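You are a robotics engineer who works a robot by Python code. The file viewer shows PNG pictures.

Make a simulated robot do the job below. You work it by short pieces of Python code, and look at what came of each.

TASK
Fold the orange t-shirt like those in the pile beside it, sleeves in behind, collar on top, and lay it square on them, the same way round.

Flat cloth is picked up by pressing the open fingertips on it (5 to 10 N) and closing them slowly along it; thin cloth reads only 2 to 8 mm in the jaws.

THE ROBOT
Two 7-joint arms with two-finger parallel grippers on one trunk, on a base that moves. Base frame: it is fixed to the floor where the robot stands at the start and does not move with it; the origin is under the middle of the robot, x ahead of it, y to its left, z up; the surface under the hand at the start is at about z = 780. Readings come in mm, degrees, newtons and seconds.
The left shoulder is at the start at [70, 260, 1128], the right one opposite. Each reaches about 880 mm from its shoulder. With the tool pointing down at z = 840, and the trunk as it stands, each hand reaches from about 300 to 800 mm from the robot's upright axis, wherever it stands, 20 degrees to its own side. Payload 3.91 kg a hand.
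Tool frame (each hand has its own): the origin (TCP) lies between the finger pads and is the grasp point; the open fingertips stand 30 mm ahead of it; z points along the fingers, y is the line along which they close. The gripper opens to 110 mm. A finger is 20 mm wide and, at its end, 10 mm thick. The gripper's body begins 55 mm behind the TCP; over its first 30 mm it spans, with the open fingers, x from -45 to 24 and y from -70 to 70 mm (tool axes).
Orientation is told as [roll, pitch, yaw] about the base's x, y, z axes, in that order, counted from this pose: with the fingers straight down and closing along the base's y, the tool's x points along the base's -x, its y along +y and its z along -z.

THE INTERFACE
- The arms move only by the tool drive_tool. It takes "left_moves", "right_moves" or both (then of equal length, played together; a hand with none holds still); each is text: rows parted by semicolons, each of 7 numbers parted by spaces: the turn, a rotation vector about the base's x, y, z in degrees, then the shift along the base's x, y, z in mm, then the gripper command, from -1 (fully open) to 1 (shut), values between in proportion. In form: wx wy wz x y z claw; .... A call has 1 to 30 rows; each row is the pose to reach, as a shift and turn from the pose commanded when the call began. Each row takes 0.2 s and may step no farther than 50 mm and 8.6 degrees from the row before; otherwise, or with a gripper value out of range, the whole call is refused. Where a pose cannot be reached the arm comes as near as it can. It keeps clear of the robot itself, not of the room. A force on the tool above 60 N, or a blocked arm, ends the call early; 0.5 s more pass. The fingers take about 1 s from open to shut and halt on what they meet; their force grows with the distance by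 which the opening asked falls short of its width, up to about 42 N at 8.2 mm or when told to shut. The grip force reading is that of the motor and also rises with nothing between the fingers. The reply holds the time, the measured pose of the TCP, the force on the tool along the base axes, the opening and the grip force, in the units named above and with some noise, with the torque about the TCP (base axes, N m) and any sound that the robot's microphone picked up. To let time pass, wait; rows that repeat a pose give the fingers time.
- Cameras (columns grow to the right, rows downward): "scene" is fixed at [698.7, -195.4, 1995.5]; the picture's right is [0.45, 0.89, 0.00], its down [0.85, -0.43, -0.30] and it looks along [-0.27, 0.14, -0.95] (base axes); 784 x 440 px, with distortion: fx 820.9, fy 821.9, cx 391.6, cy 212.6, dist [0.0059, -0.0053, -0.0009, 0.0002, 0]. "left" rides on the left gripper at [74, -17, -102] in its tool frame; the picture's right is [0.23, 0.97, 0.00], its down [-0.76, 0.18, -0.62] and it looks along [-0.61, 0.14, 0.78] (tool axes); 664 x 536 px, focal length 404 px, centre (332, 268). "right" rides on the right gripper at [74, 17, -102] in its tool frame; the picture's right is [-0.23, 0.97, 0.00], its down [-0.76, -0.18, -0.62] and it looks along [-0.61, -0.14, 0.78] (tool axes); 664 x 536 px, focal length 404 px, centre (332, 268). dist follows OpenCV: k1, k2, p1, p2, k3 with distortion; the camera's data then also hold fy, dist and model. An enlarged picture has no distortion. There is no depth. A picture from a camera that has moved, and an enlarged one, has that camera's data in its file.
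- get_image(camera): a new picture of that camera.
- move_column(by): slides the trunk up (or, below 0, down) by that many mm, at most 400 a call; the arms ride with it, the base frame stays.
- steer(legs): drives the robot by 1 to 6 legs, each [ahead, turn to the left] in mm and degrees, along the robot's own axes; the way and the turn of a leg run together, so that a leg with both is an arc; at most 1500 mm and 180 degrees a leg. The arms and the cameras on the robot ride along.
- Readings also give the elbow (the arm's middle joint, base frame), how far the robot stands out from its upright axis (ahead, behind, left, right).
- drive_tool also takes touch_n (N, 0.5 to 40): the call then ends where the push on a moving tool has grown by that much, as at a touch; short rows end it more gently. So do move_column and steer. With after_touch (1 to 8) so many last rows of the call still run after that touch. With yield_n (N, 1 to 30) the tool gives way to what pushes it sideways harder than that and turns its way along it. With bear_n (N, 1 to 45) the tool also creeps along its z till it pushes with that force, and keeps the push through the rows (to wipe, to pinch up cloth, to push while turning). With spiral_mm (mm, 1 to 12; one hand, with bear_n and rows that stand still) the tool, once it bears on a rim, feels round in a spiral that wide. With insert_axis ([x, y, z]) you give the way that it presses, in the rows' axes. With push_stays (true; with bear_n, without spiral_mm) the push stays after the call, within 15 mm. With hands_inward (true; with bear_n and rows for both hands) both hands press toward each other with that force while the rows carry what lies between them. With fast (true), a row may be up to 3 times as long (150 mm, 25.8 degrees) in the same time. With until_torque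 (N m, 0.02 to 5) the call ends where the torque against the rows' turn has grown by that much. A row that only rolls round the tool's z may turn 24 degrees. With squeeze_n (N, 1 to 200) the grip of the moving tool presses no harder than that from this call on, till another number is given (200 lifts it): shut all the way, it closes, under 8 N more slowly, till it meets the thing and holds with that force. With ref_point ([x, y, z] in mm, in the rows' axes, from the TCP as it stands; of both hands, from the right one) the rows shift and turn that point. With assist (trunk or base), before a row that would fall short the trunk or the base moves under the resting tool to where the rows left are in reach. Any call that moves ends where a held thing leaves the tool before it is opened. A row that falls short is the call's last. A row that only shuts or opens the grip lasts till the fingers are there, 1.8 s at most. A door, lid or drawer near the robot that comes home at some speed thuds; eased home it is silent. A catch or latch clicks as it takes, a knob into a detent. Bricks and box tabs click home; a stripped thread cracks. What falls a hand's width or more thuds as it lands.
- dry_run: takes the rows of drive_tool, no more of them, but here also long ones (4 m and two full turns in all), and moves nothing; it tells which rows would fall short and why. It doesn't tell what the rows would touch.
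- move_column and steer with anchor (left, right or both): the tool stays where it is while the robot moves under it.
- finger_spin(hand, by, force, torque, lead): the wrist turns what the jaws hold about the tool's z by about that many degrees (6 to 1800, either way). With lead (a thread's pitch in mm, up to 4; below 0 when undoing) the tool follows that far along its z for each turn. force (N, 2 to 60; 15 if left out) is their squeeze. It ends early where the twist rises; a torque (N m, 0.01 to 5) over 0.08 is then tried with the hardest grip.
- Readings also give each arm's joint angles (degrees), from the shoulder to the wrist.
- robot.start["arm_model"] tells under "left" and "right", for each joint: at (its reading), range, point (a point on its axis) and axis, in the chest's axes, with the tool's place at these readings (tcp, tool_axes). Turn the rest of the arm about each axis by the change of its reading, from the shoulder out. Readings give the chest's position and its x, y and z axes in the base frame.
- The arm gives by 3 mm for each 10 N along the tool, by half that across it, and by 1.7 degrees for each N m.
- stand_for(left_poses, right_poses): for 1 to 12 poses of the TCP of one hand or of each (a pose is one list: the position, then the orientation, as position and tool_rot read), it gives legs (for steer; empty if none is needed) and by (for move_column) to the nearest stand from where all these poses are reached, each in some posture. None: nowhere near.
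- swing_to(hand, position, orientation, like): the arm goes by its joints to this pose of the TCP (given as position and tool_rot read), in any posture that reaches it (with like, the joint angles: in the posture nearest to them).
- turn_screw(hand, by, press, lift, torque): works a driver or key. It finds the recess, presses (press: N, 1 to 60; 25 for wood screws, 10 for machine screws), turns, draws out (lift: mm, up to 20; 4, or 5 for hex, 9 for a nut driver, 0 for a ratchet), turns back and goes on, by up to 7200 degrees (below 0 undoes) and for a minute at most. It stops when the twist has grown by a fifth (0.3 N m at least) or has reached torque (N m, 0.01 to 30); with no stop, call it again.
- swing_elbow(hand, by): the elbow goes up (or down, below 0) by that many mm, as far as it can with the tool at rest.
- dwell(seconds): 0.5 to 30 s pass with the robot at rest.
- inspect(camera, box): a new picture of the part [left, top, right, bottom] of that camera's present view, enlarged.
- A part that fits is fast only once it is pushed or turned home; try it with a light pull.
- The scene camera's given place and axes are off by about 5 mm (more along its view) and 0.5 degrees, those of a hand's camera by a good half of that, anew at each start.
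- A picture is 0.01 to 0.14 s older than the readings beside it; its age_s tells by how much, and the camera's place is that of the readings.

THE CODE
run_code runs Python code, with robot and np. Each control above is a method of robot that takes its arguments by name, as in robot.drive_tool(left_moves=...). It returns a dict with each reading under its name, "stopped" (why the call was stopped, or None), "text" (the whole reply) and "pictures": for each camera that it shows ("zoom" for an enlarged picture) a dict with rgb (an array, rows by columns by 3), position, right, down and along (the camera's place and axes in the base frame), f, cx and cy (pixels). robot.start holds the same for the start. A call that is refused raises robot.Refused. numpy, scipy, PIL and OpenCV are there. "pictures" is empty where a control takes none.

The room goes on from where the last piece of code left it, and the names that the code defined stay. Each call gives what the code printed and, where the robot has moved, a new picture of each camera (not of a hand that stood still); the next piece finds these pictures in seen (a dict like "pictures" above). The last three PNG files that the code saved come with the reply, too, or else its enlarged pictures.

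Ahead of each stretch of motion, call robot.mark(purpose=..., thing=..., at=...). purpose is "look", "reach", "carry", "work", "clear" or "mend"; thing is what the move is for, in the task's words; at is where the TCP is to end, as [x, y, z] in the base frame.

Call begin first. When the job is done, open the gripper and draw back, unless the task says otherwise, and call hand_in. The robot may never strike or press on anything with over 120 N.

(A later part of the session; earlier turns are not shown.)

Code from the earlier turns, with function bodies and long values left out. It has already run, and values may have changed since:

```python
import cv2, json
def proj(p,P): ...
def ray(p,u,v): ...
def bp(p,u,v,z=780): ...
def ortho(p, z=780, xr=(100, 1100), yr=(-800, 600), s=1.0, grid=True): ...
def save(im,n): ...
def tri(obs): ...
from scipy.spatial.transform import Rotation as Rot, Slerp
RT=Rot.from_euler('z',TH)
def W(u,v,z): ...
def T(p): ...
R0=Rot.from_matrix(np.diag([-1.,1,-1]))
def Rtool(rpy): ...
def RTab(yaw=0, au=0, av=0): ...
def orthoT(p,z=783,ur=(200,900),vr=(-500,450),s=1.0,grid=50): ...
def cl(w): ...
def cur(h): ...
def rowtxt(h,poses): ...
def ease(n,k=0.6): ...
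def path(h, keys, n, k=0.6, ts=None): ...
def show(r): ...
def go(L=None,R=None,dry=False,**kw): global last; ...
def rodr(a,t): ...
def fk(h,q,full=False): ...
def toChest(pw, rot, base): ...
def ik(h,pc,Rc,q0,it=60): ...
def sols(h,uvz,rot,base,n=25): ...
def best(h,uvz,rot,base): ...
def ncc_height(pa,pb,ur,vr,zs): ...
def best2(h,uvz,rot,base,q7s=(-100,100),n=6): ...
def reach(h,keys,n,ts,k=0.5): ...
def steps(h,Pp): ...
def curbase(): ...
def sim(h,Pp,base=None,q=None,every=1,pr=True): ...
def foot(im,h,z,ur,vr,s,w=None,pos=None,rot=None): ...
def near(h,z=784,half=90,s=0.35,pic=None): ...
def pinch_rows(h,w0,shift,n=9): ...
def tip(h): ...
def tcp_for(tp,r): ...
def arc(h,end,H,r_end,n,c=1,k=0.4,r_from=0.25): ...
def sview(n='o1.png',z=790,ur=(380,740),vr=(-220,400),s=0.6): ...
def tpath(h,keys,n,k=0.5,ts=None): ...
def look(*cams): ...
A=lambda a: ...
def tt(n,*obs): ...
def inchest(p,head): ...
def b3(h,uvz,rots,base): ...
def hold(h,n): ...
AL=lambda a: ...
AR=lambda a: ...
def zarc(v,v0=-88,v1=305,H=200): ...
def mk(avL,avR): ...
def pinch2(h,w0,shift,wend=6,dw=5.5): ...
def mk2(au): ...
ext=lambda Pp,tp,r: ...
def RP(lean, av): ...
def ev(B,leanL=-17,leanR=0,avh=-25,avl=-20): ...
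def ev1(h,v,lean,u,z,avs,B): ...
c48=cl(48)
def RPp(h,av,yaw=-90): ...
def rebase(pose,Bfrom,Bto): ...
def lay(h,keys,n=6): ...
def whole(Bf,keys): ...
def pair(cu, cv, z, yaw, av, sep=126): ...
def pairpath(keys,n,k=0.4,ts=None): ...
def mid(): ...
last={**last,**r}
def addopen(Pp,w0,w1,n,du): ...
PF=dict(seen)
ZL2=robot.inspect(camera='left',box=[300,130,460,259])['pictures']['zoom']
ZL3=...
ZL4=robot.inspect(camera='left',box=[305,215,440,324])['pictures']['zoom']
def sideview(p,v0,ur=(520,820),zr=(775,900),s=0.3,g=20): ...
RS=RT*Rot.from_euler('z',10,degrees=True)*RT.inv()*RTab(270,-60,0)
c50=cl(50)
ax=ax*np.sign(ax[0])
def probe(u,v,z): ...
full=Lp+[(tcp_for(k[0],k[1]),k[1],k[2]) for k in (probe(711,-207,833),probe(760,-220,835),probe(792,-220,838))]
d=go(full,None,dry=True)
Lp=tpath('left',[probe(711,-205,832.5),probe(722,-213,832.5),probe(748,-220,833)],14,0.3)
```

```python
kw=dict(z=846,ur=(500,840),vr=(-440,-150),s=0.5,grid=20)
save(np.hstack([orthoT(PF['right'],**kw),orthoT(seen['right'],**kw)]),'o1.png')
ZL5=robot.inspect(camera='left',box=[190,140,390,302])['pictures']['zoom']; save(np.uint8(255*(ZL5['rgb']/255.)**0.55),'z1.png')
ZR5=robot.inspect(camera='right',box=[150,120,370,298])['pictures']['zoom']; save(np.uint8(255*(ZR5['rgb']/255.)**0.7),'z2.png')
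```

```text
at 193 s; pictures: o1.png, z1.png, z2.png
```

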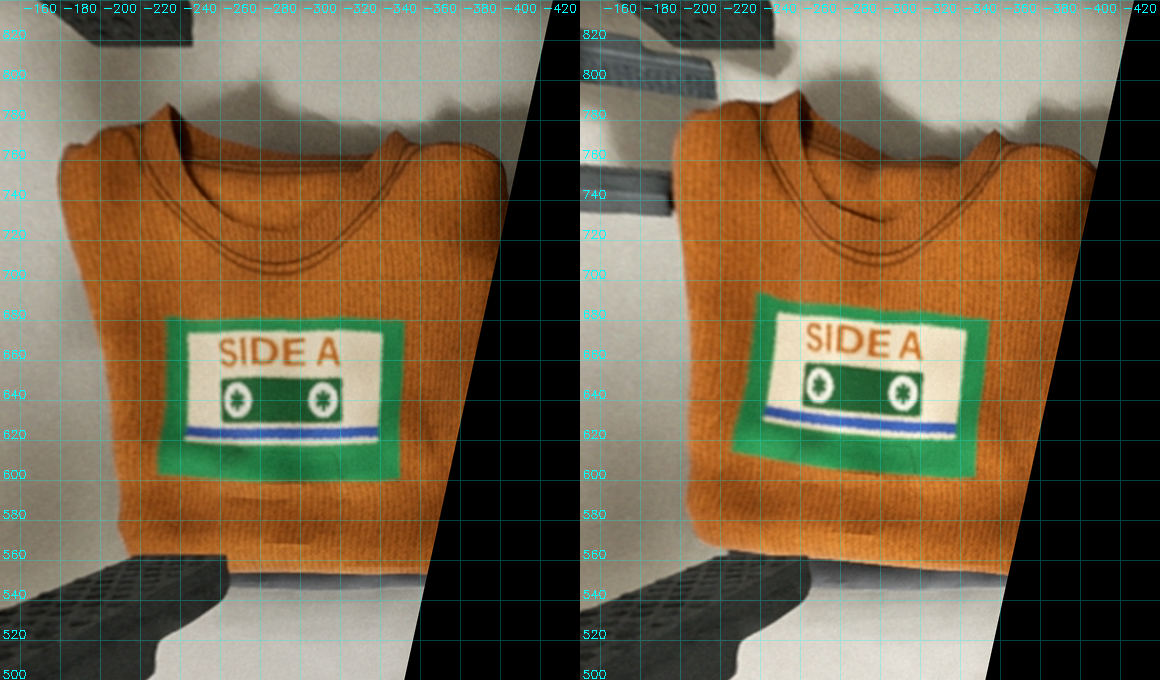

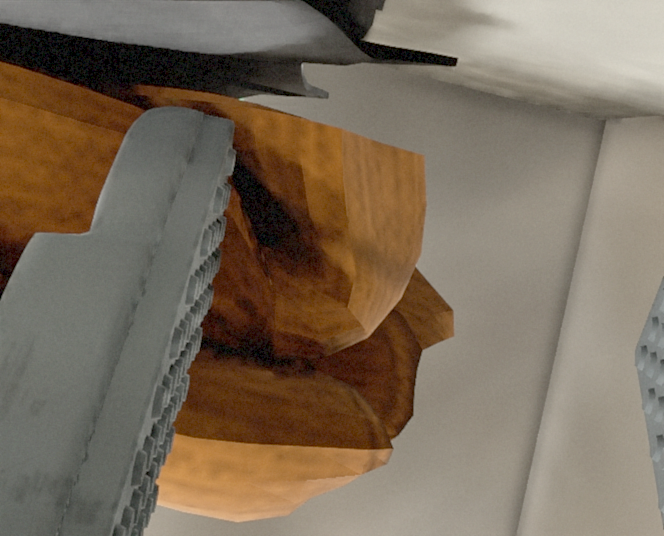

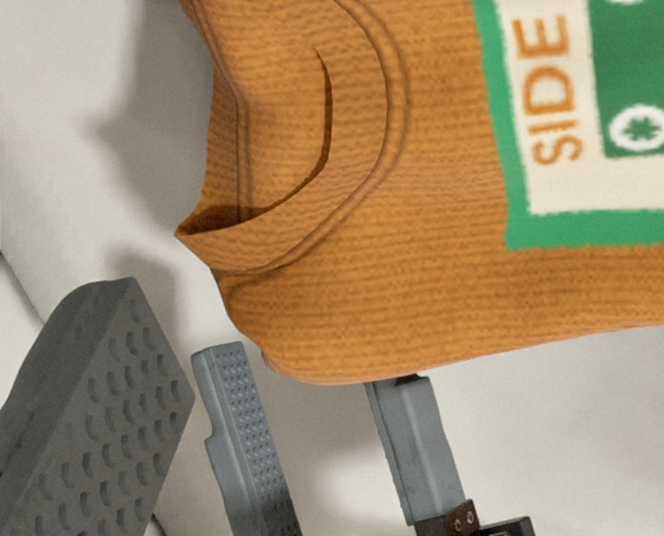

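```python
save(orthoT(seen['scene'],z=835,ur=(500,660),vr=(-440,-150),s=0.35,grid=20),'o0.png')
G0={'left':RTab(360,0,-7),'right':RTab(180,0,2)}
def tiltpose(o,h,deg):
    p,r,c=o[h]; return r
pp=pair(571.5,-294,868,-95,-3)
pL,rL=cur('left'); dirL=rL.apply([0,0,-1])
Lp=path('left',[(pL-42*dirL+RT.apply([-8,0,0]),rL,c50),(W(670,-140,925),RTab(270,-30,0),c48),(pp['left'][0],pp['left'][1],c48)],22,0.4,[0,0.22,0.6,1])
Rp=path('right',[(W(624,-340,1045),cur('right')[1],cl(90)),(W(585,-355,950),pp['right'][1],c48),(pp['right'][0],pp['right'][1],c48)],22,0.4,[0,0.22,0.7,1])
print(steps('left',Lp),steps('right',Rp),T(pp['left'][0]),(RT.inv()*pp['left'][1]).as_euler('xyz',degrees=True)); o=sim('right',Rp,every=5)
d=go(Lp,Rp,dry=True)
if 'every row' in d['text'] and min(x[2][1] for x in o)>-422:
    robot.mark(purpose='mend',thing='folded orange t-shirt, crease end',at=[float(x) for x in W(566,-357,860)])
    r=go(Lp,Rp); look(); save(np.hstack([near('left',836),near('right',836)]),'o2.png')
```

```text
[18.7  4.6] [14.5  0.8] [ 575.75701472 -227.46174483  897.73557705] [  3.02248786  -6.99035883 -95.36818033]
right 0 0 [ 119.  -14. -127.   44.  -71.   49.   27.] [ 338. -317. 1288.]
right 5 0 [ 118.  -12. -124.   48.  -71.   44.   28.] [ 335. -331. 1286.]
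right 10 0 [ 114.   -6. -119.   57.  -71.   36.   34.] [ 331. -369. 1267.]
right 15 0 [ 109.   -1. -117.   65.  -69.   28.   39.] [ 326. -404. 1238.]
right 20 0 [ 106.    2. -116.   71.  -67.   23.   42.] [ 321. -423. 1219.]
right 21 0 [ 106.    2. -116.   71.  -67.   22.   43.] [ 321. -425. 1217.]
every row is in reach
at 193 s; pictures: scene, o0.png
```

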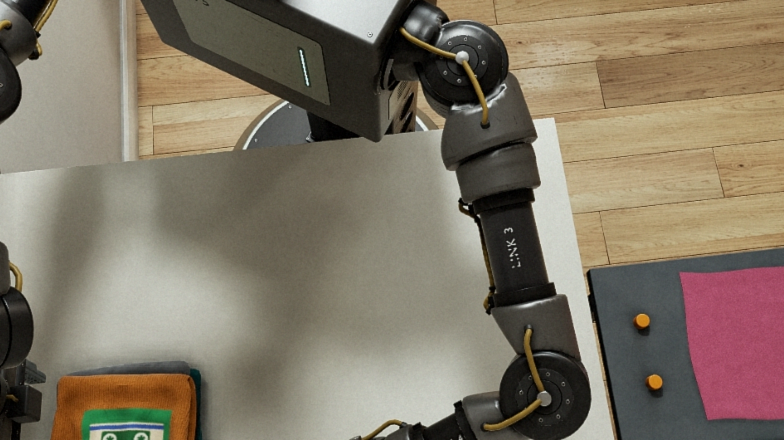

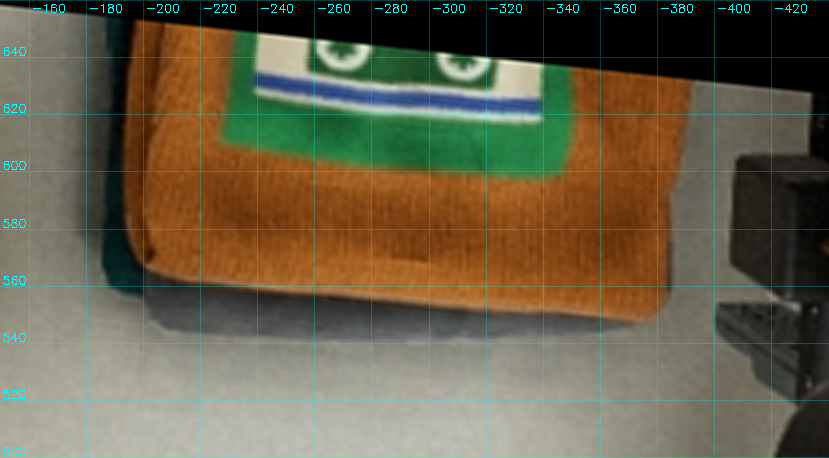

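```python
G0={'left':RTab(360,0,-7),'right':RTab(180,0,0)}
pp=pair(571,-292,866,-94.5,-0.5)
Lp=path('left',[(pL-42*dirL+RT.apply([-8,0,0]),rL,c50),(W(670,-140,925),RTab(270,-30,0),c48),(pp['left'][0],pp['left'][1],c48)],22,0.4,[0,0.22,0.6,1])
Rp=path('right',[(W(624,-340,1045),cur('right')[1],cl(90)),(W(585,-352,950),pp['right'][1],c48),(pp['right'][0],pp['right'][1],c48)],22,0.4,[0,0.22,0.7,1])
o=sim('right',Rp,every=7)
d=go(Lp,Rp,dry=True)
if 'every row' in d['text'] and min(x[2][1] for x in o)>-422:
    robot.mark(purpose='mend',thing='folded orange t-shirt, crease end',at=[float(x) for x in W(566,-355,860)])
    r=go(Lp,Rp); look(); save(np.hstack([near('left',837),near('right',837)]),'o2.png')
```

```text
right 0 0 [ 119.  -14. -127.   44.  -71.   49.   27.] [ 338. -317. 1288.]
right 7 0 [ 117.  -11. -124.   49.  -72.   43.   29.] [ 337. -335. 1280.]
right 14 0 [ 110.   -6. -120.   59.  -72.   33.   36.] [ 337. -377. 1243.]
right 21 0 [ 106.   -1. -118.   67.  -69.   25.   41.] [ 332. -406. 1217.]
every row is in reach
t 197.8 stopped None
left uvz [ 576.4 -225.3  895.8] rpyT [  0.6  -7.3 -94.7] F [-0.4 -0.1  0.1] w 49.6 g 0.0 q [103.5, 11.5, -105.8, 93.8, -69.4, 9.2, 111.8] elb [ 623.   36. 1207.]
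right uvz [ 565.9 -355.2  896.1] rpyT [-0.6  0.1 85.4] F [ 0.1 -0.2  0. ] w 47.6 g 0.1 q [106.3, -1.6, -118.8, 67.8, -68.1, 25.5, 41.5] elb [ 331. -406. 1219.]
at 198 s; pictures: scene, right, left, o2.png
```

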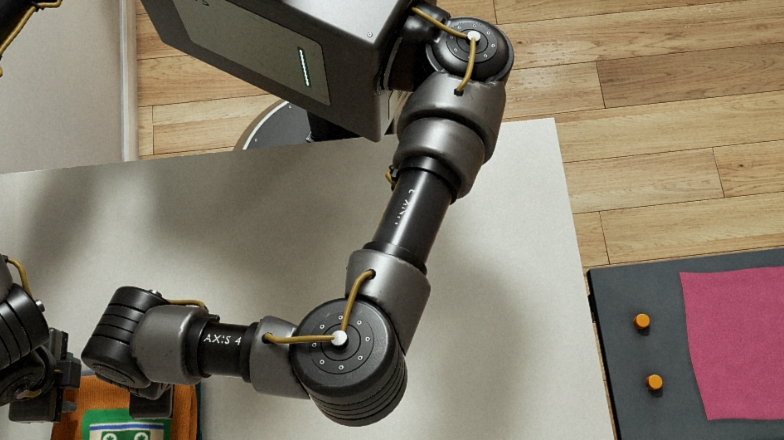

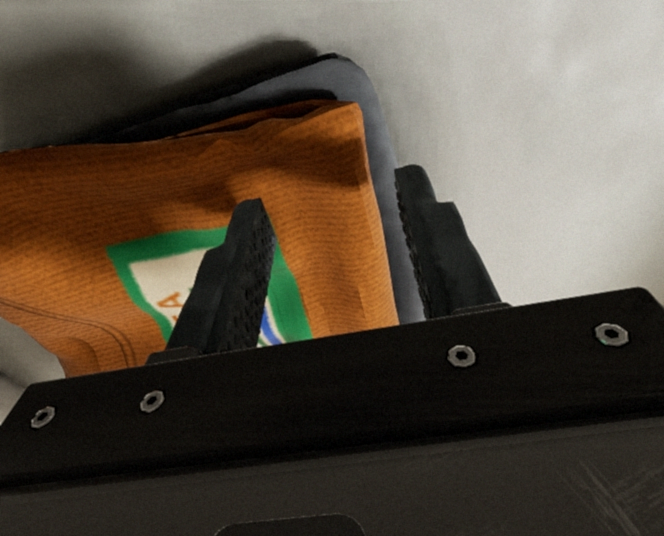

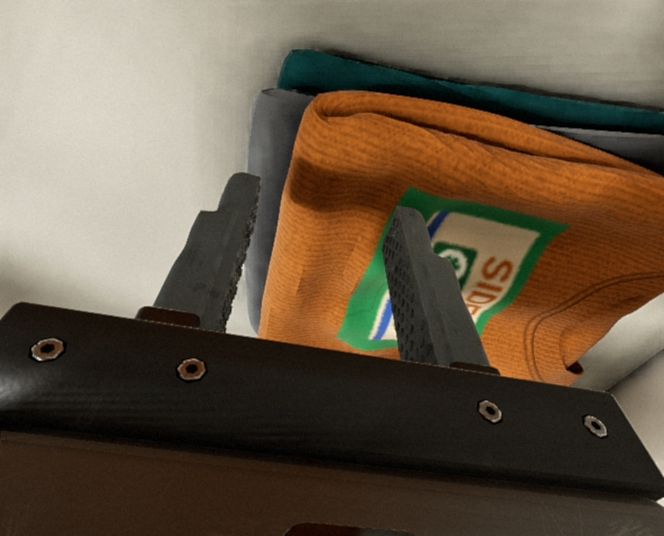

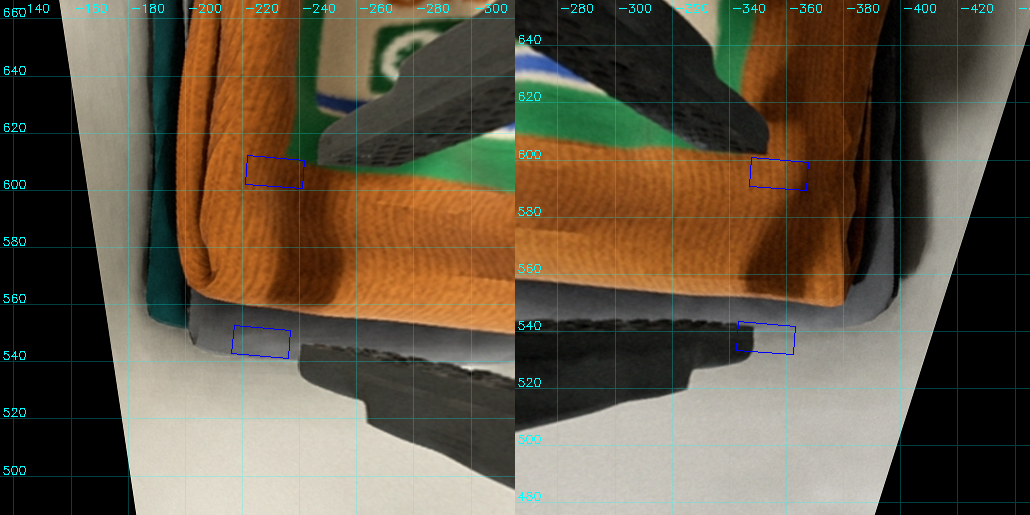

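```python
pp=pair(570,-291,842,-94.5,-1)
Lp=path('left',[(pp['left'][0],pp['left'][1],c48)],4,0.5); Rp=path('right',[(pp['right'][0],pp['right'][1],c48)],4,0.5)
go(Lp,Rp)
r=go(hold('left',10),hold('right',10),bear_n=6,push_stays=True); print(tip('left'),tip('right'))
if min(last['left_force'][2],last['right_force'][2])>3:
    r=go(pinch2('left',48,[17,-1.3,0],wend=11,dw=4.5),pinch2('right',48,[17,-1.3,0],wend=11,dw=4.5),bear_n=6); print(tip('left'),tip('right'))
```

```text
t 199.1 stopped None
left uvz [ 574.8 -224.5  872.5] rpyT [  1.   -6.8 -94.9] F [-0.3 -0.   0.3] w 49.6 g 0.1 q [101.2, 10.9, -106.8, 93.5, -68.6, 6.7, 111.6] elb [ 624.   31. 1192.]
right uvz [ 564.  -353.7  871.7] rpyT [-0.6  0.1 85.4] F [ 0.  -0.1 -0.1] w 47.6 g 0.0 q [103.8, -1.4, -119.1, 68.0, -66.9, 23.1, 42.1] elb [ 334. -408. 1203.]
t 201.4 stopped None
left uvz [ 574.6 -225.6  859.7] rpyT [  1.2  -6.9 -94.9] F [0.1 0.5 3.6] w 49.9 g 0.2 q [99.8, 10.6, -107.4, 92.7, -68.0, 5.3, 111.1] elb [ 624.   28. 1182.]
right uvz [ 564.7 -353.3  858.9] rpyT [-0.9  0.2 85.4] F [-1.3 -0.4  6.1] w 47.6 g 0.0 q [102.3, -1.6, -119.4, 67.6, -66.1, 21.8, 42.1] elb [ 335. -408. 1193.]
[ 574.96482437 -229.29138294  829.92381158] [ 565.20272535 -353.47546329  828.90388377]
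t 204.2 stopped None
left uvz [ 589.8 -228.1  860.5] rpyT [  0.7  -7.1 -94.6] F [-3.  -1.   7.4] w 6.4 g 33.9 q [99.6, 11.0, -107.7, 89.3, -67.7, 6.9, 107.9] elb [ 625.   30. 1181.]
right uvz [ 580.  -353.7  860.4] rpyT [-0.8  0.2 85.4] F [-1.9  1.2  6.2] w 7.5 g 15.3 q [101.8, -4.6, -121.1, 61.0, -66.3, 24.9, 39.2] elb [ 345. -391. 1189.]
[ 589.88433298 -231.83500661  830.73226361] [ 580.39131399 -353.87370745  830.40310703]
at 204 s; pictures: scene, right, left
```

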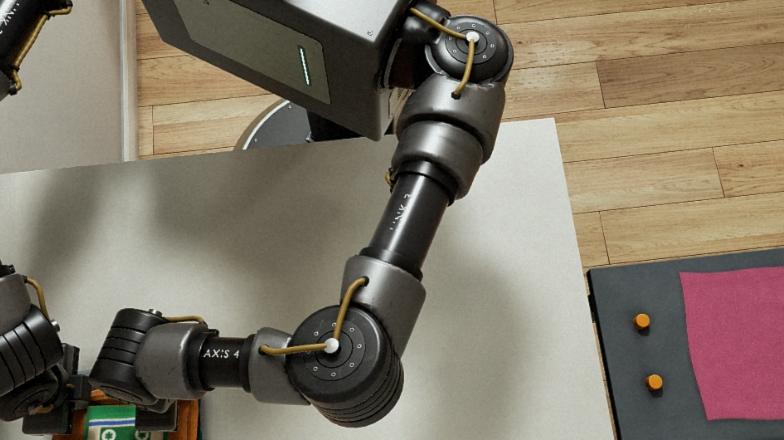

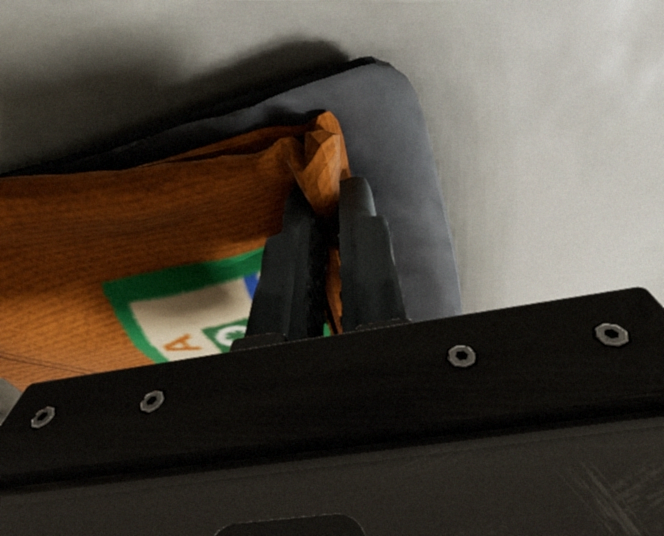

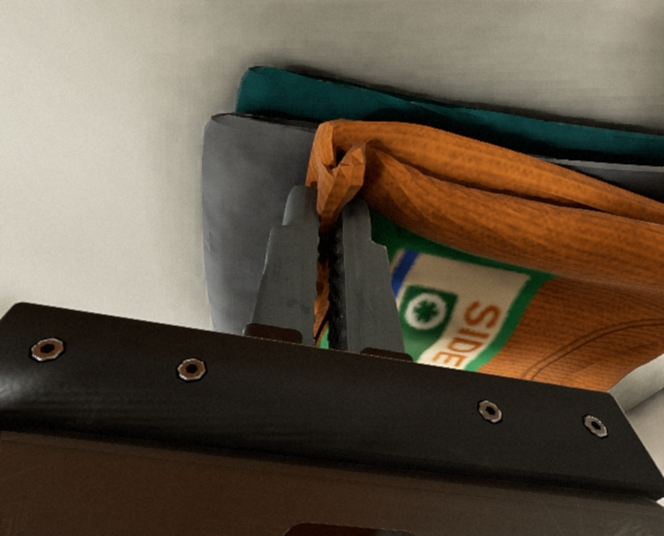

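```python
_pair=pair
def pair(cu,cv,z,yaw,av,sep=122.4): return _pair(cu,cv,z,yaw,av,sep)
m=mid(); print(m)
Lp,Rp=pairpath([(*m,-94.5,-0.8),(588,-293,838,-94,-1),(620,-293.5,838,-91.5,-2),(650,-294,838,-90,-3)],14,0.4,[0,0.2,0.6,1])
d=go(Lp,Rp,dry=True)
if 'every row' in d['text']:
    robot.mark(purpose='mend',thing='curled hem of the folded orange t-shirt',at=[float(x) for x in Rp[-1][0]])
    r=go(Lp,Rp); look()
    kw=dict(z=843,ur=(560,880),vr=(-440,-150),s=0.55,grid=20)
    save(np.hstack([orthoT(seen['left'],**kw),orthoT(seen['right'],**kw)]),'o1.png')
```

```text
[ 585.13782348 -292.85435703  830.56768532]
every row is in reach
t 207.4 stopped None
left uvz [ 650.6 -229.   864.2] rpyT [  3.   -7.1 -90.7] F [-1.3 -0.9  1.3] w 6.4 g 33.7 q [99.9, 11.5, -109.6, 79.4, -68.0, 8.4, 101.9] elb [ 627.   34. 1182.]
right uvz [ 649.6 -355.7  865.9] rpyT [-2.7 -0.1 89.8] F [-0.9  1.2  0.4] w 7.5 g 14.7 q [96.8, -21.3, -145.3, 27.1, -57.8, 51.9, 29.4] elb [ 378. -297. 1143.]
at 207 s; pictures: scene, right, left, o1.png
```

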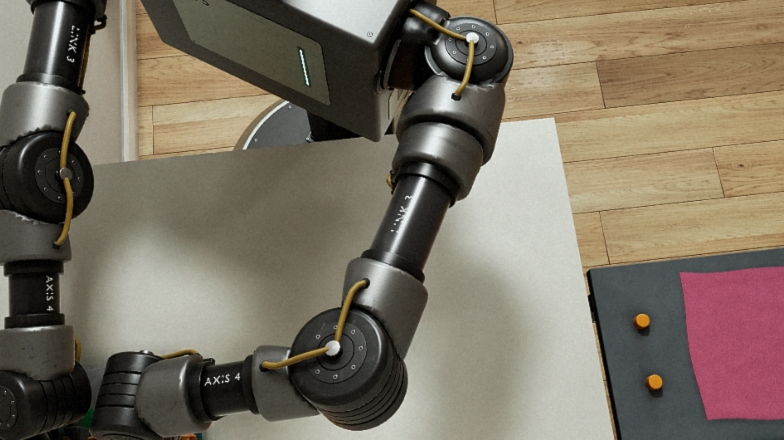

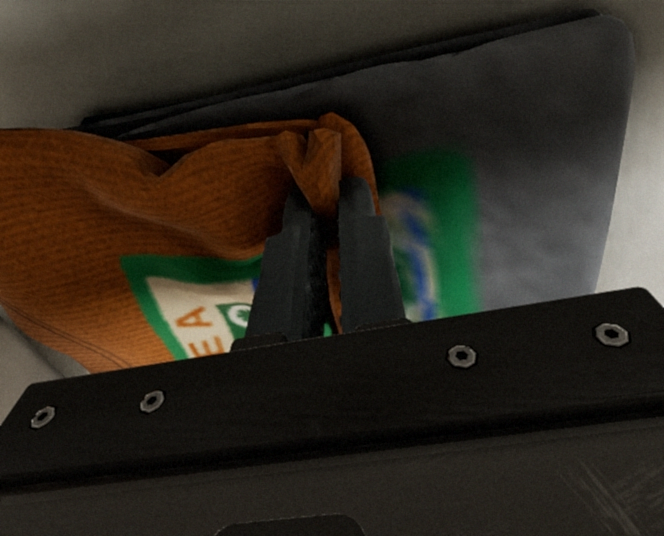

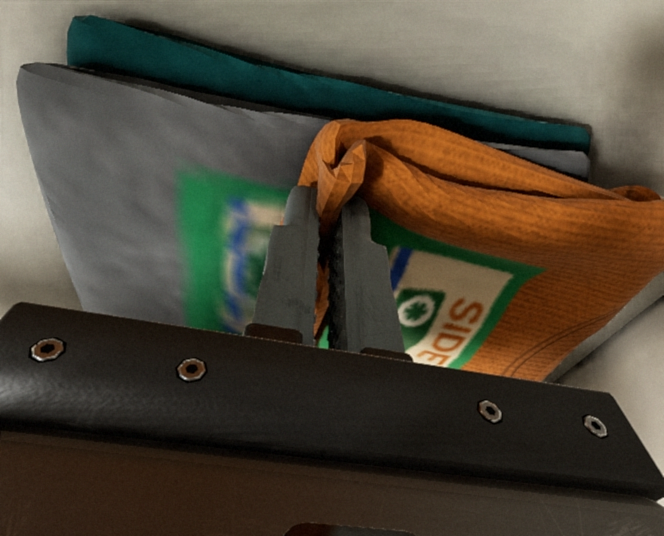

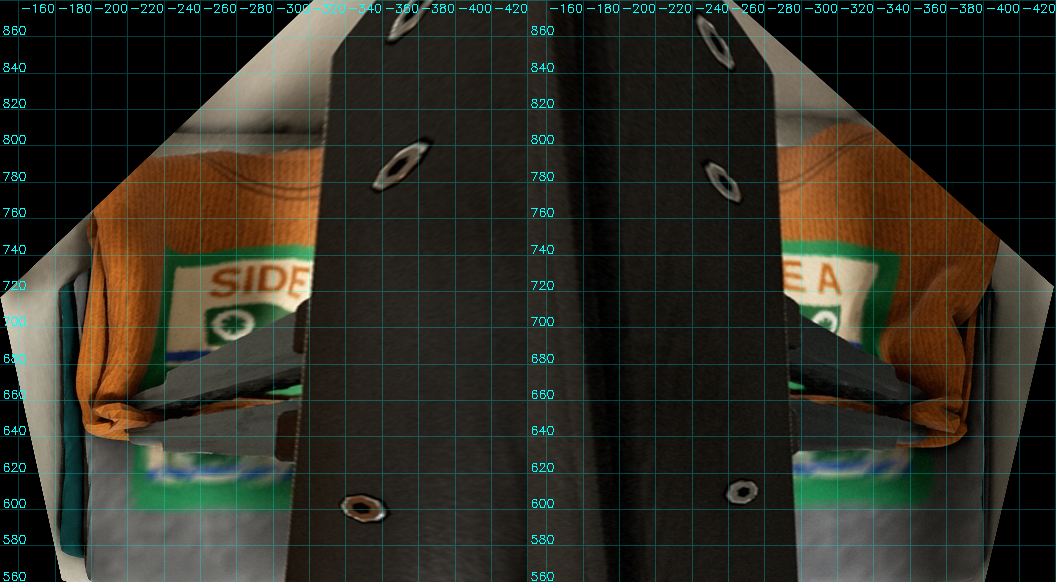

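```python
ZL6=robot.inspect(camera='left',box=[524,120,664,233])['pictures']['zoom']; save(np.uint8(255*(ZL6['rgb']/255.)**0.6),'z1.png')
for z in (790,805,820,830): print(z,[np.round(T(bp(seen['left'],u,v,z))[:2]) for u,v in ((612,189),(640,187),(590,152),(590,126))])
```

```text
790 [array([ 797., -228.]), array([ 810., -224.]), array([ 772., -212.]), array([ 763., -201.])]
805 [array([ 782., -220.]), array([ 794., -217.]), array([ 759., -206.]), array([ 751., -195.])]
820 [array([ 767., -212.]), array([ 778., -209.]), array([ 746., -199.]), array([ 739., -190.])]
830 [array([ 757., -207.]), array([ 767., -204.]), array([ 738., -195.]), array([ 731., -187.])]
at 211 s; pictures: z1.png
```

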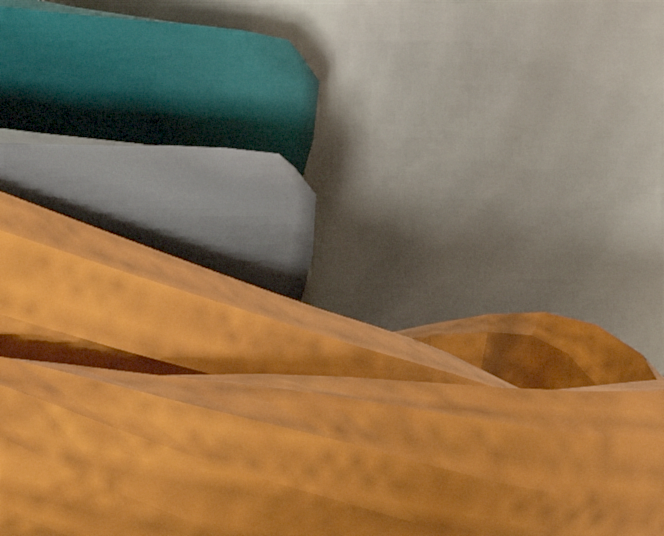

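```python
m=mid(); Lp,Rp=pairpath([(*m,-90,-3),(668,-294,842,-90,-9),(687,-294,846,-90,-15)],9,0.4)
d=go(Lp,Rp,dry=True)
if 'every row' in d['text']:
    r=go(Lp,Rp); look()
    ZL6=robot.inspect(camera='left',box=[400,60,664,273])['pictures']['zoom']; save(np.uint8(255*(ZL6['rgb']/255.)**0.6),'z1.png')
```

```text
every row is in reach
t 212.9 stopped None
left uvz [ 679.2 -229.   874.9] rpyT [ 15.3  -6.5 -91.6] F [-0.2 -0.4  0.5] w 6.4 g 33.5 q [102.1, 10.0, -112.4, 81.6, -69.0, -1.7, 104.3] elb [ 621.   27. 1195.]
right uvz [ 679.5 -355.   874. ] rpyT [-15.4   0.3  90.2] F [-0.1  0.6 -0.3] w 7.5 g 14.6 q [98.9, -12.3, -125.1, 40.6, -55.2, 26.2, 30.3] elb [ 365. -347. 1166.]
at 213 s; pictures: scene, right, left, z1.png
```

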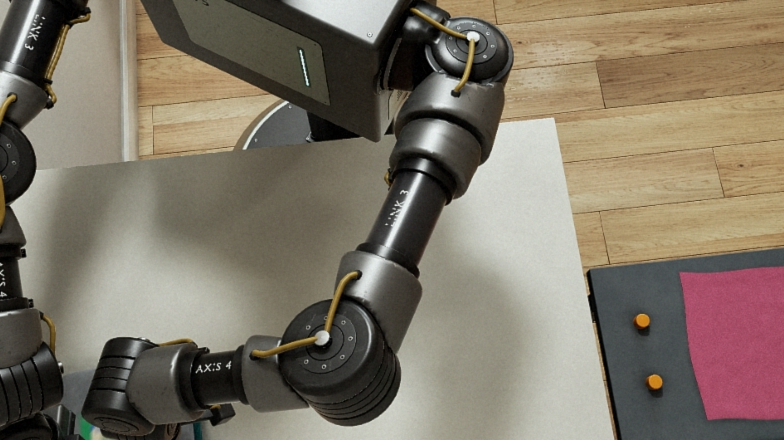

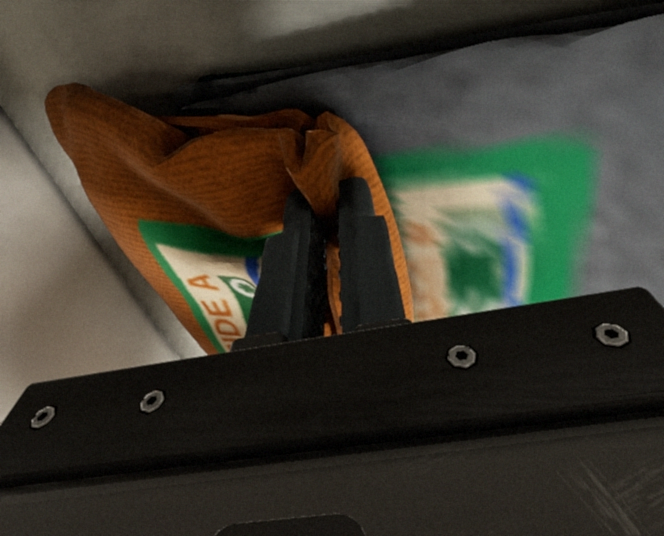

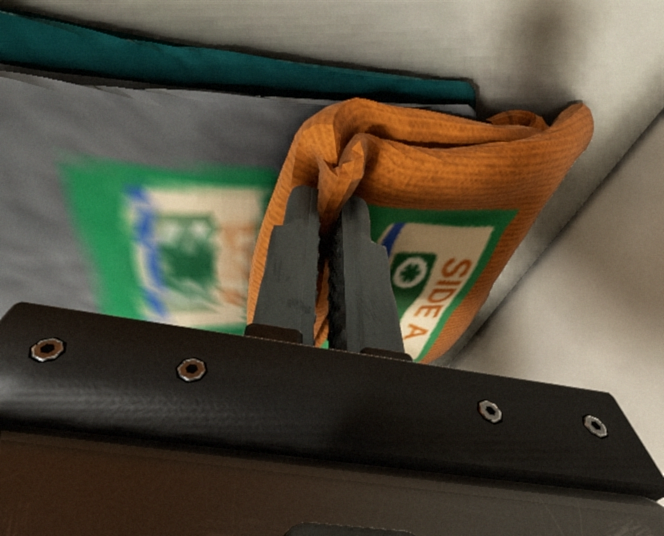

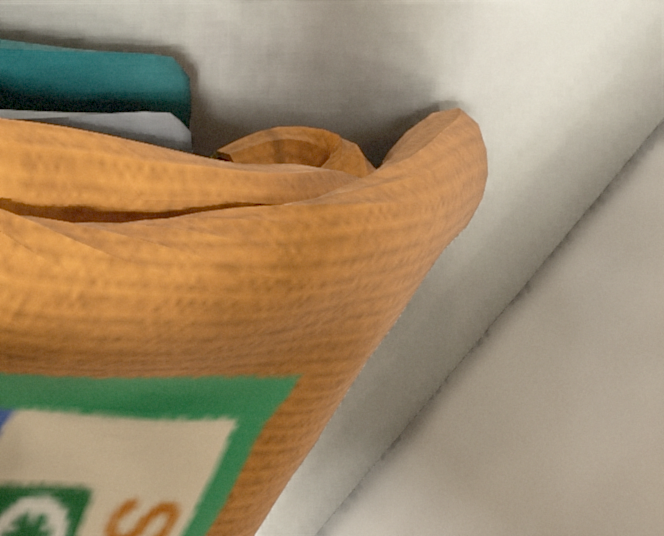

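```python
m=mid(); Lp,Rp=pairpath([(*m,-90,-15),(655,-294,840,-90,-13),(622,-294,839,-90,-11)],14,0.3)
o=sim('right',Rp,every=7)
d=go(Lp,Rp,dry=True)
if 'every row' in d['text'] and min(x[2][1] for x in o)>-422:
    r=go(Lp,Rp); look()
    ZL6=robot.inspect(camera='left',box=[440,80,664,261])['pictures']['zoom']; save(np.uint8(255*(ZL6['rgb']/255.)**0.6),'z1.png')
```

```text
right 0 0 [  99.  -12. -125.   41.  -56.   26.   30.] [ 365. -348. 1167.]
right 7 0 [ 101.   -6. -120.   55.  -58.   20.   34.] [ 350. -383. 1181.]
right 13 0 [ 102.   -2. -119.   63.  -59.   17.   37.] [ 338. -405. 1190.]
every row is in reach
t 216.7 stopped None
left uvz [ 616.5 -228.8  867.7] rpyT [ 11.3  -6.9 -91.4] F [ 0.7 -0.5  0.6] w 6.4 g 32.6 q [101.7, 9.3, -109.7, 90.9, -70.2, -1.9, 114.1] elb [ 618.   23. 1193.]
right uvz [ 616.8 -355.7  868.5] rpyT [-10.8  -0.2  90.1] F [0.7 0.7 0.1] w 7.5 g 14.8 q [101.6, -2.1, -118.1, 62.7, -59.8, 17.1, 36.2] elb [ 338. -405. 1189.]
at 217 s; pictures: scene, right, left, z1.png
```

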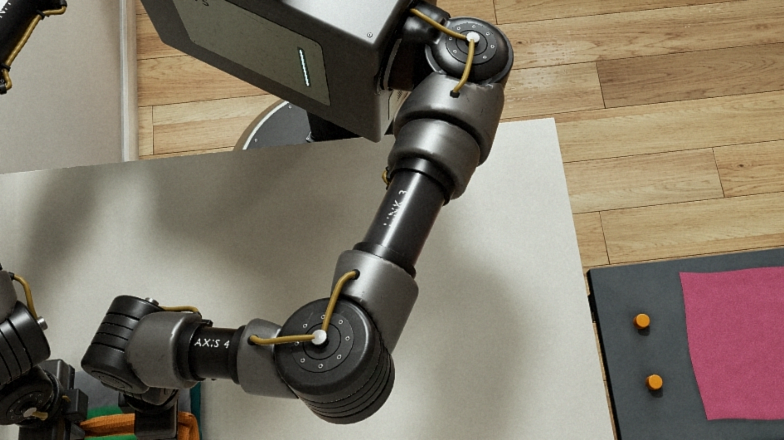

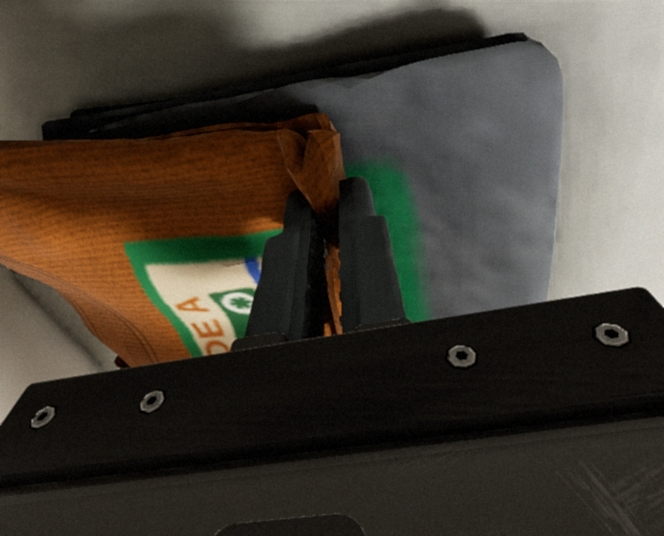

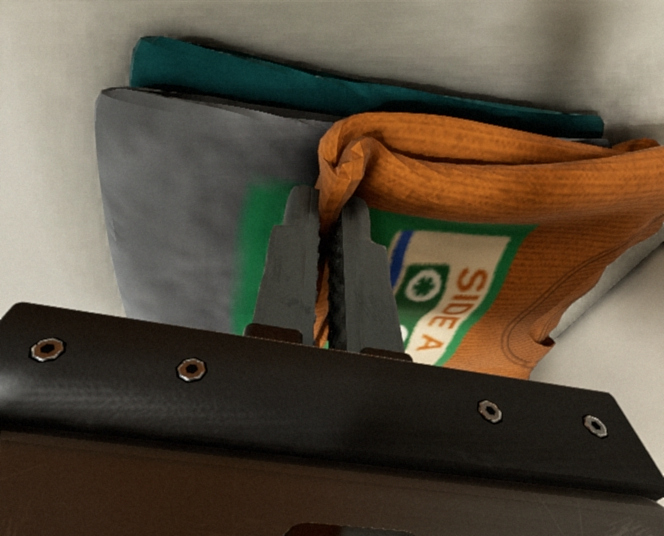

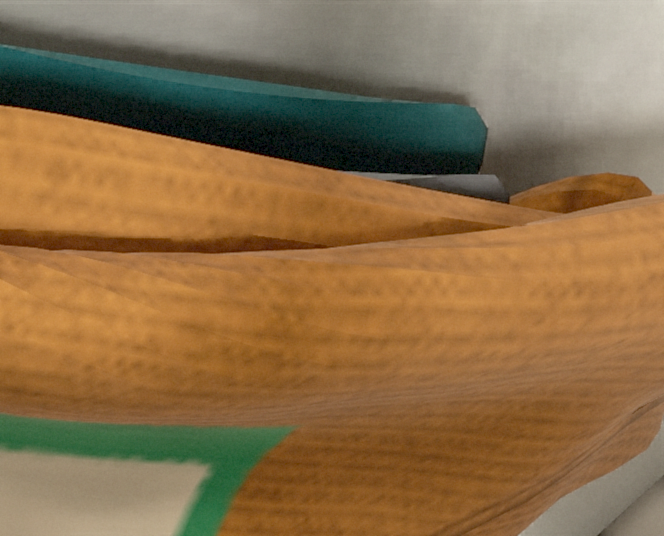

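```python
print('grey corner',np.round(T(bp(seen['left'],104,89,812))),'teal',np.round(T(bp(seen['left'],141,37,795))))
m=mid(); Lp,Rp=pairpath([(*m,-90,-11),(596,-294.5,838,-90,-5),(570,-295,836,-90,2)],14,0.3)
o=sim('right',Rp,every=7)
d=go(Lp,Rp,dry=True)
if 'every row' in d['text'] and min(x[2][1] for x in o)>-422:
    robot.mark(purpose='carry',thing='folded orange t-shirt',at=[float(x) for x in Rp[-1][0]])
    r=go(Lp,Rp); look()
    kw=dict(z=843,ur=(500,820),vr=(-440,-150),s=0.55,grid=20)
    save(np.hstack([orthoT(seen['left'],**kw),orthoT(seen['right'],**kw)]),'o1.png')
```

```text
grey corner [ 545. -213.  812.] teal [ 555. -201.  795.]
right 0 0 [ 102.   -2. -118.   63.  -60.   17.   36.] [ 338. -405. 1189.]
right 7 0 [ 102.   -3. -119.   63.  -65.   22.   35.] [ 340. -399. 1193.]
right 13 0 [ 103.   -5. -122.   61.  -69.   28.   33.] [ 345. -389. 1193.]
every row is in reach
t 220.3 stopped None
left uvz [ 571.  -230.1  866.8] rpyT [ -1.9  -6.8 -89.6] F [ 0.9 -0.4  1.6] w 6.4 g 33.3 q [99.1, 10.7, -104.7, 91.0, -69.9, 7.7, 114.6] elb [ 625.   28. 1179.]
right uvz [ 571.4 -355.6  866.5] rpyT [ 1.7  0.1 89.9] F [1.1 0.3 1.1] w 7.2 g 14.9 q [102.5, -4.7, -120.9, 60.8, -69.0, 27.0, 33.4] elb [ 344. -390. 1193.]
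at 220 s; pictures: scene, right, left, o1.png
```

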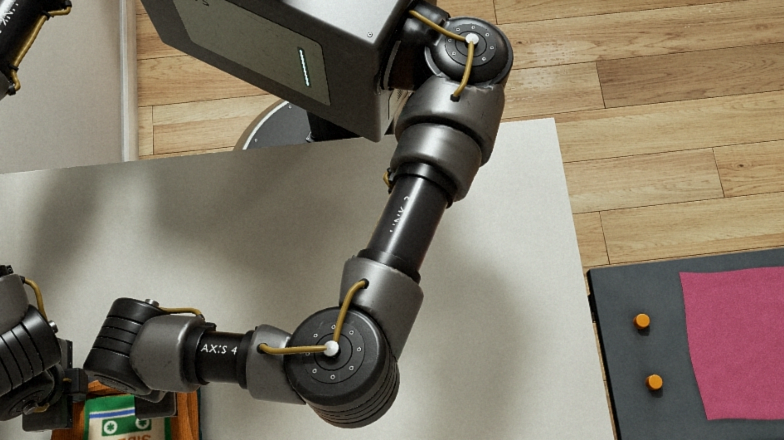

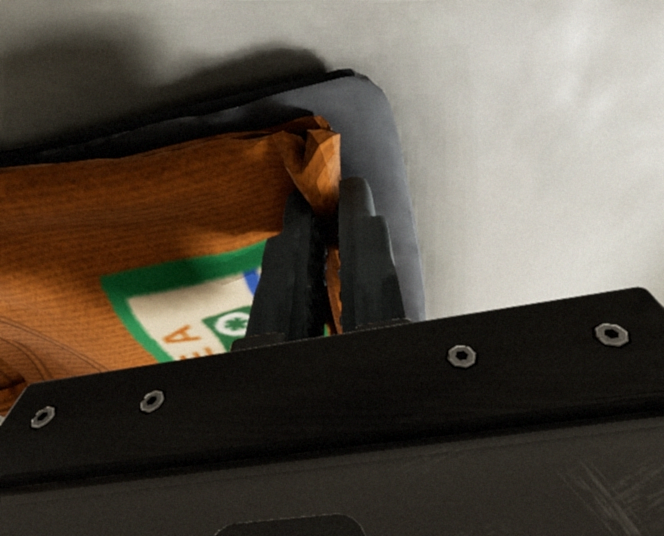

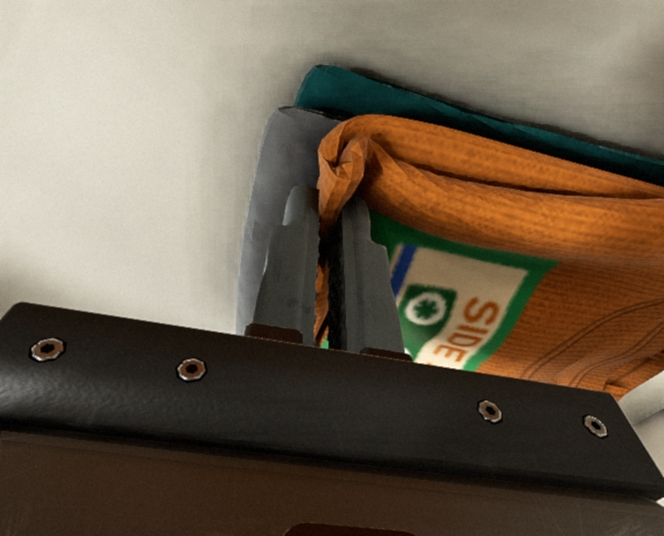

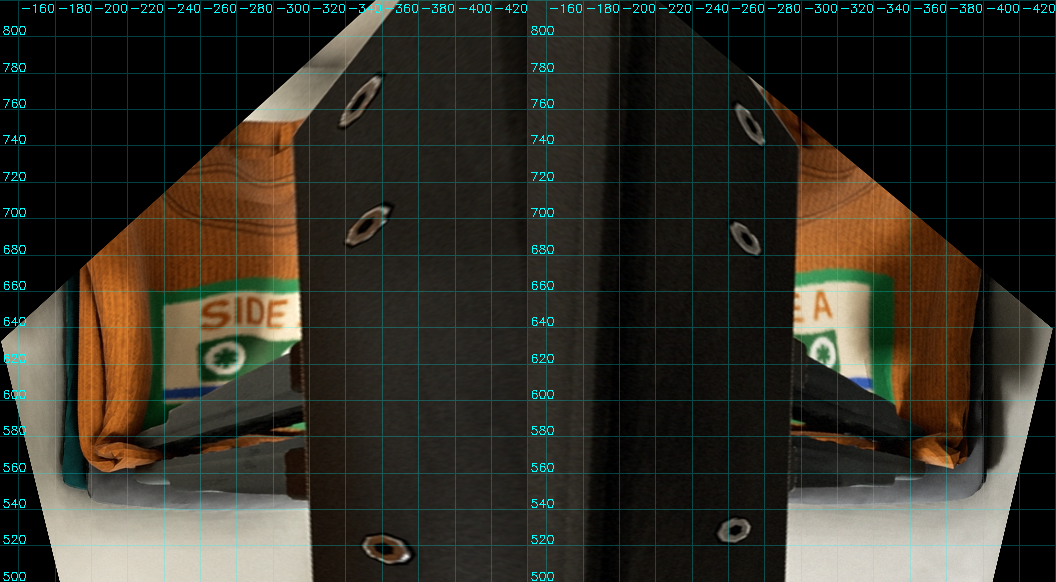

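```python
ZL7=robot.inspect(camera='left',box=[470,240,664,400])['pictures']['zoom']; save(np.uint8(255*(ZL7['rgb']/255.)**0.6),'z1.png')
ZR7=robot.inspect(camera='right',box=[0,270,180,415])['pictures']['zoom']; save(np.uint8(255*(ZR7['rgb']/255.)**0.6),'z2.png')
for z in (835,843): print(z,'clover L',np.round(T(bp(seen['left'],427,309,z))),'clover R',np.round(T(bp(seen['right'],236,323,z))),'far edge',np.round(T(bp(seen['left'],640,385,z))))
```

```text
835 clover L [ 628. -282.  835.] clover R [ 629. -305.  835.] far edge [ 767. -309.  835.]
843 clover L [ 624. -273.  843.] clover R [ 625. -313.  843.] far edge [ 754. -299.  843.]
at 221 s; pictures: z1.png, z2.png
```

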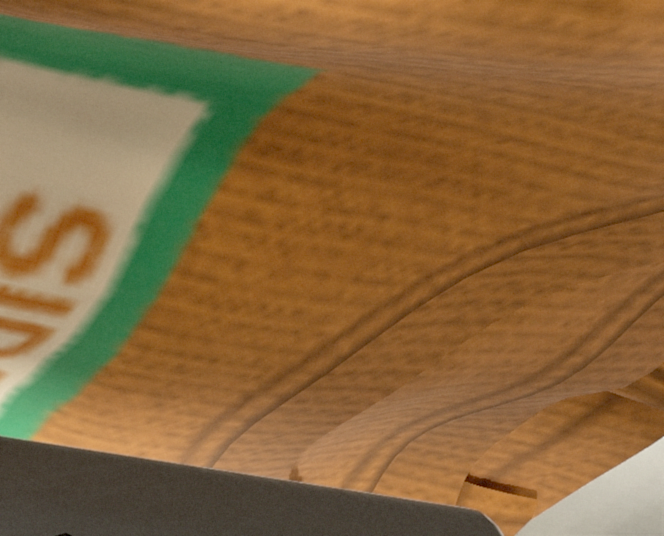

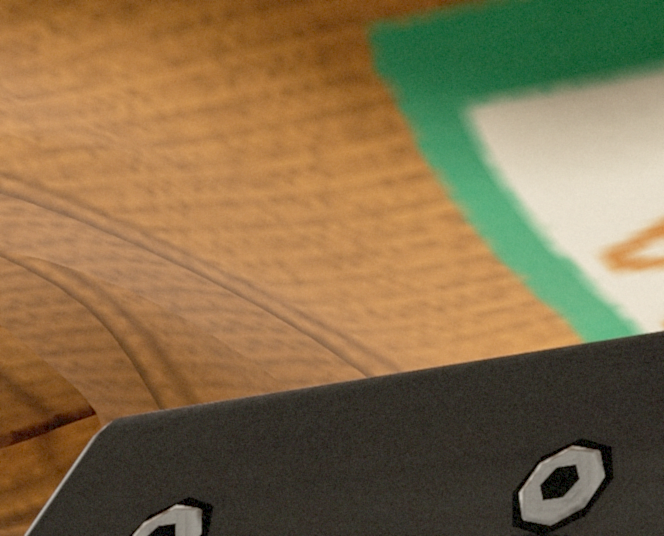

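```python
def farend():
    kw=dict(z=830,ur=(700,820),vr=(-380,-220),s=0.25,grid=20)
    return np.uint8(255*(np.hstack([orthoT(seen['left'],**kw),orthoT(seen['right'],**kw)])/255.)**0.65)
f0=farend()
m=mid(); Lp,Rp=pairpath([(*m,-90,2),(579,-295,838,-90,0),(587,-295,838,-90,-3)],6,0.4)
r=go(Lp,Rp); look(); save(np.vstack([f0,farend()]),'o1.png')
print('clover L',np.round(T(bp(seen['left'],427,309,845))))
```

```text
t 222.6 stopped None
left uvz [ 585.2 -230.1  867. ] rpyT [  2.5  -7.3 -90.4] F [-0.9 -0.4  0.9] w 6.1 g 33.5 q [100.6, 10.3, -107.2, 91.6, -68.8, 4.7, 114.8] elb [ 622.   27. 1187.]
right uvz [ 584.4 -356.8  868. ] rpyT [-2.7  0.1 89.9] F [-0.5  0.8  0.4] w 7.2 g 14.8 q [102.3, -3.1, -119.1, 62.5, -66.3, 22.8, 34.9] elb [ 340. -399. 1193.]
clover L [ 641. -277.  845.]
at 223 s; pictures: scene, right, left, o1.png
```

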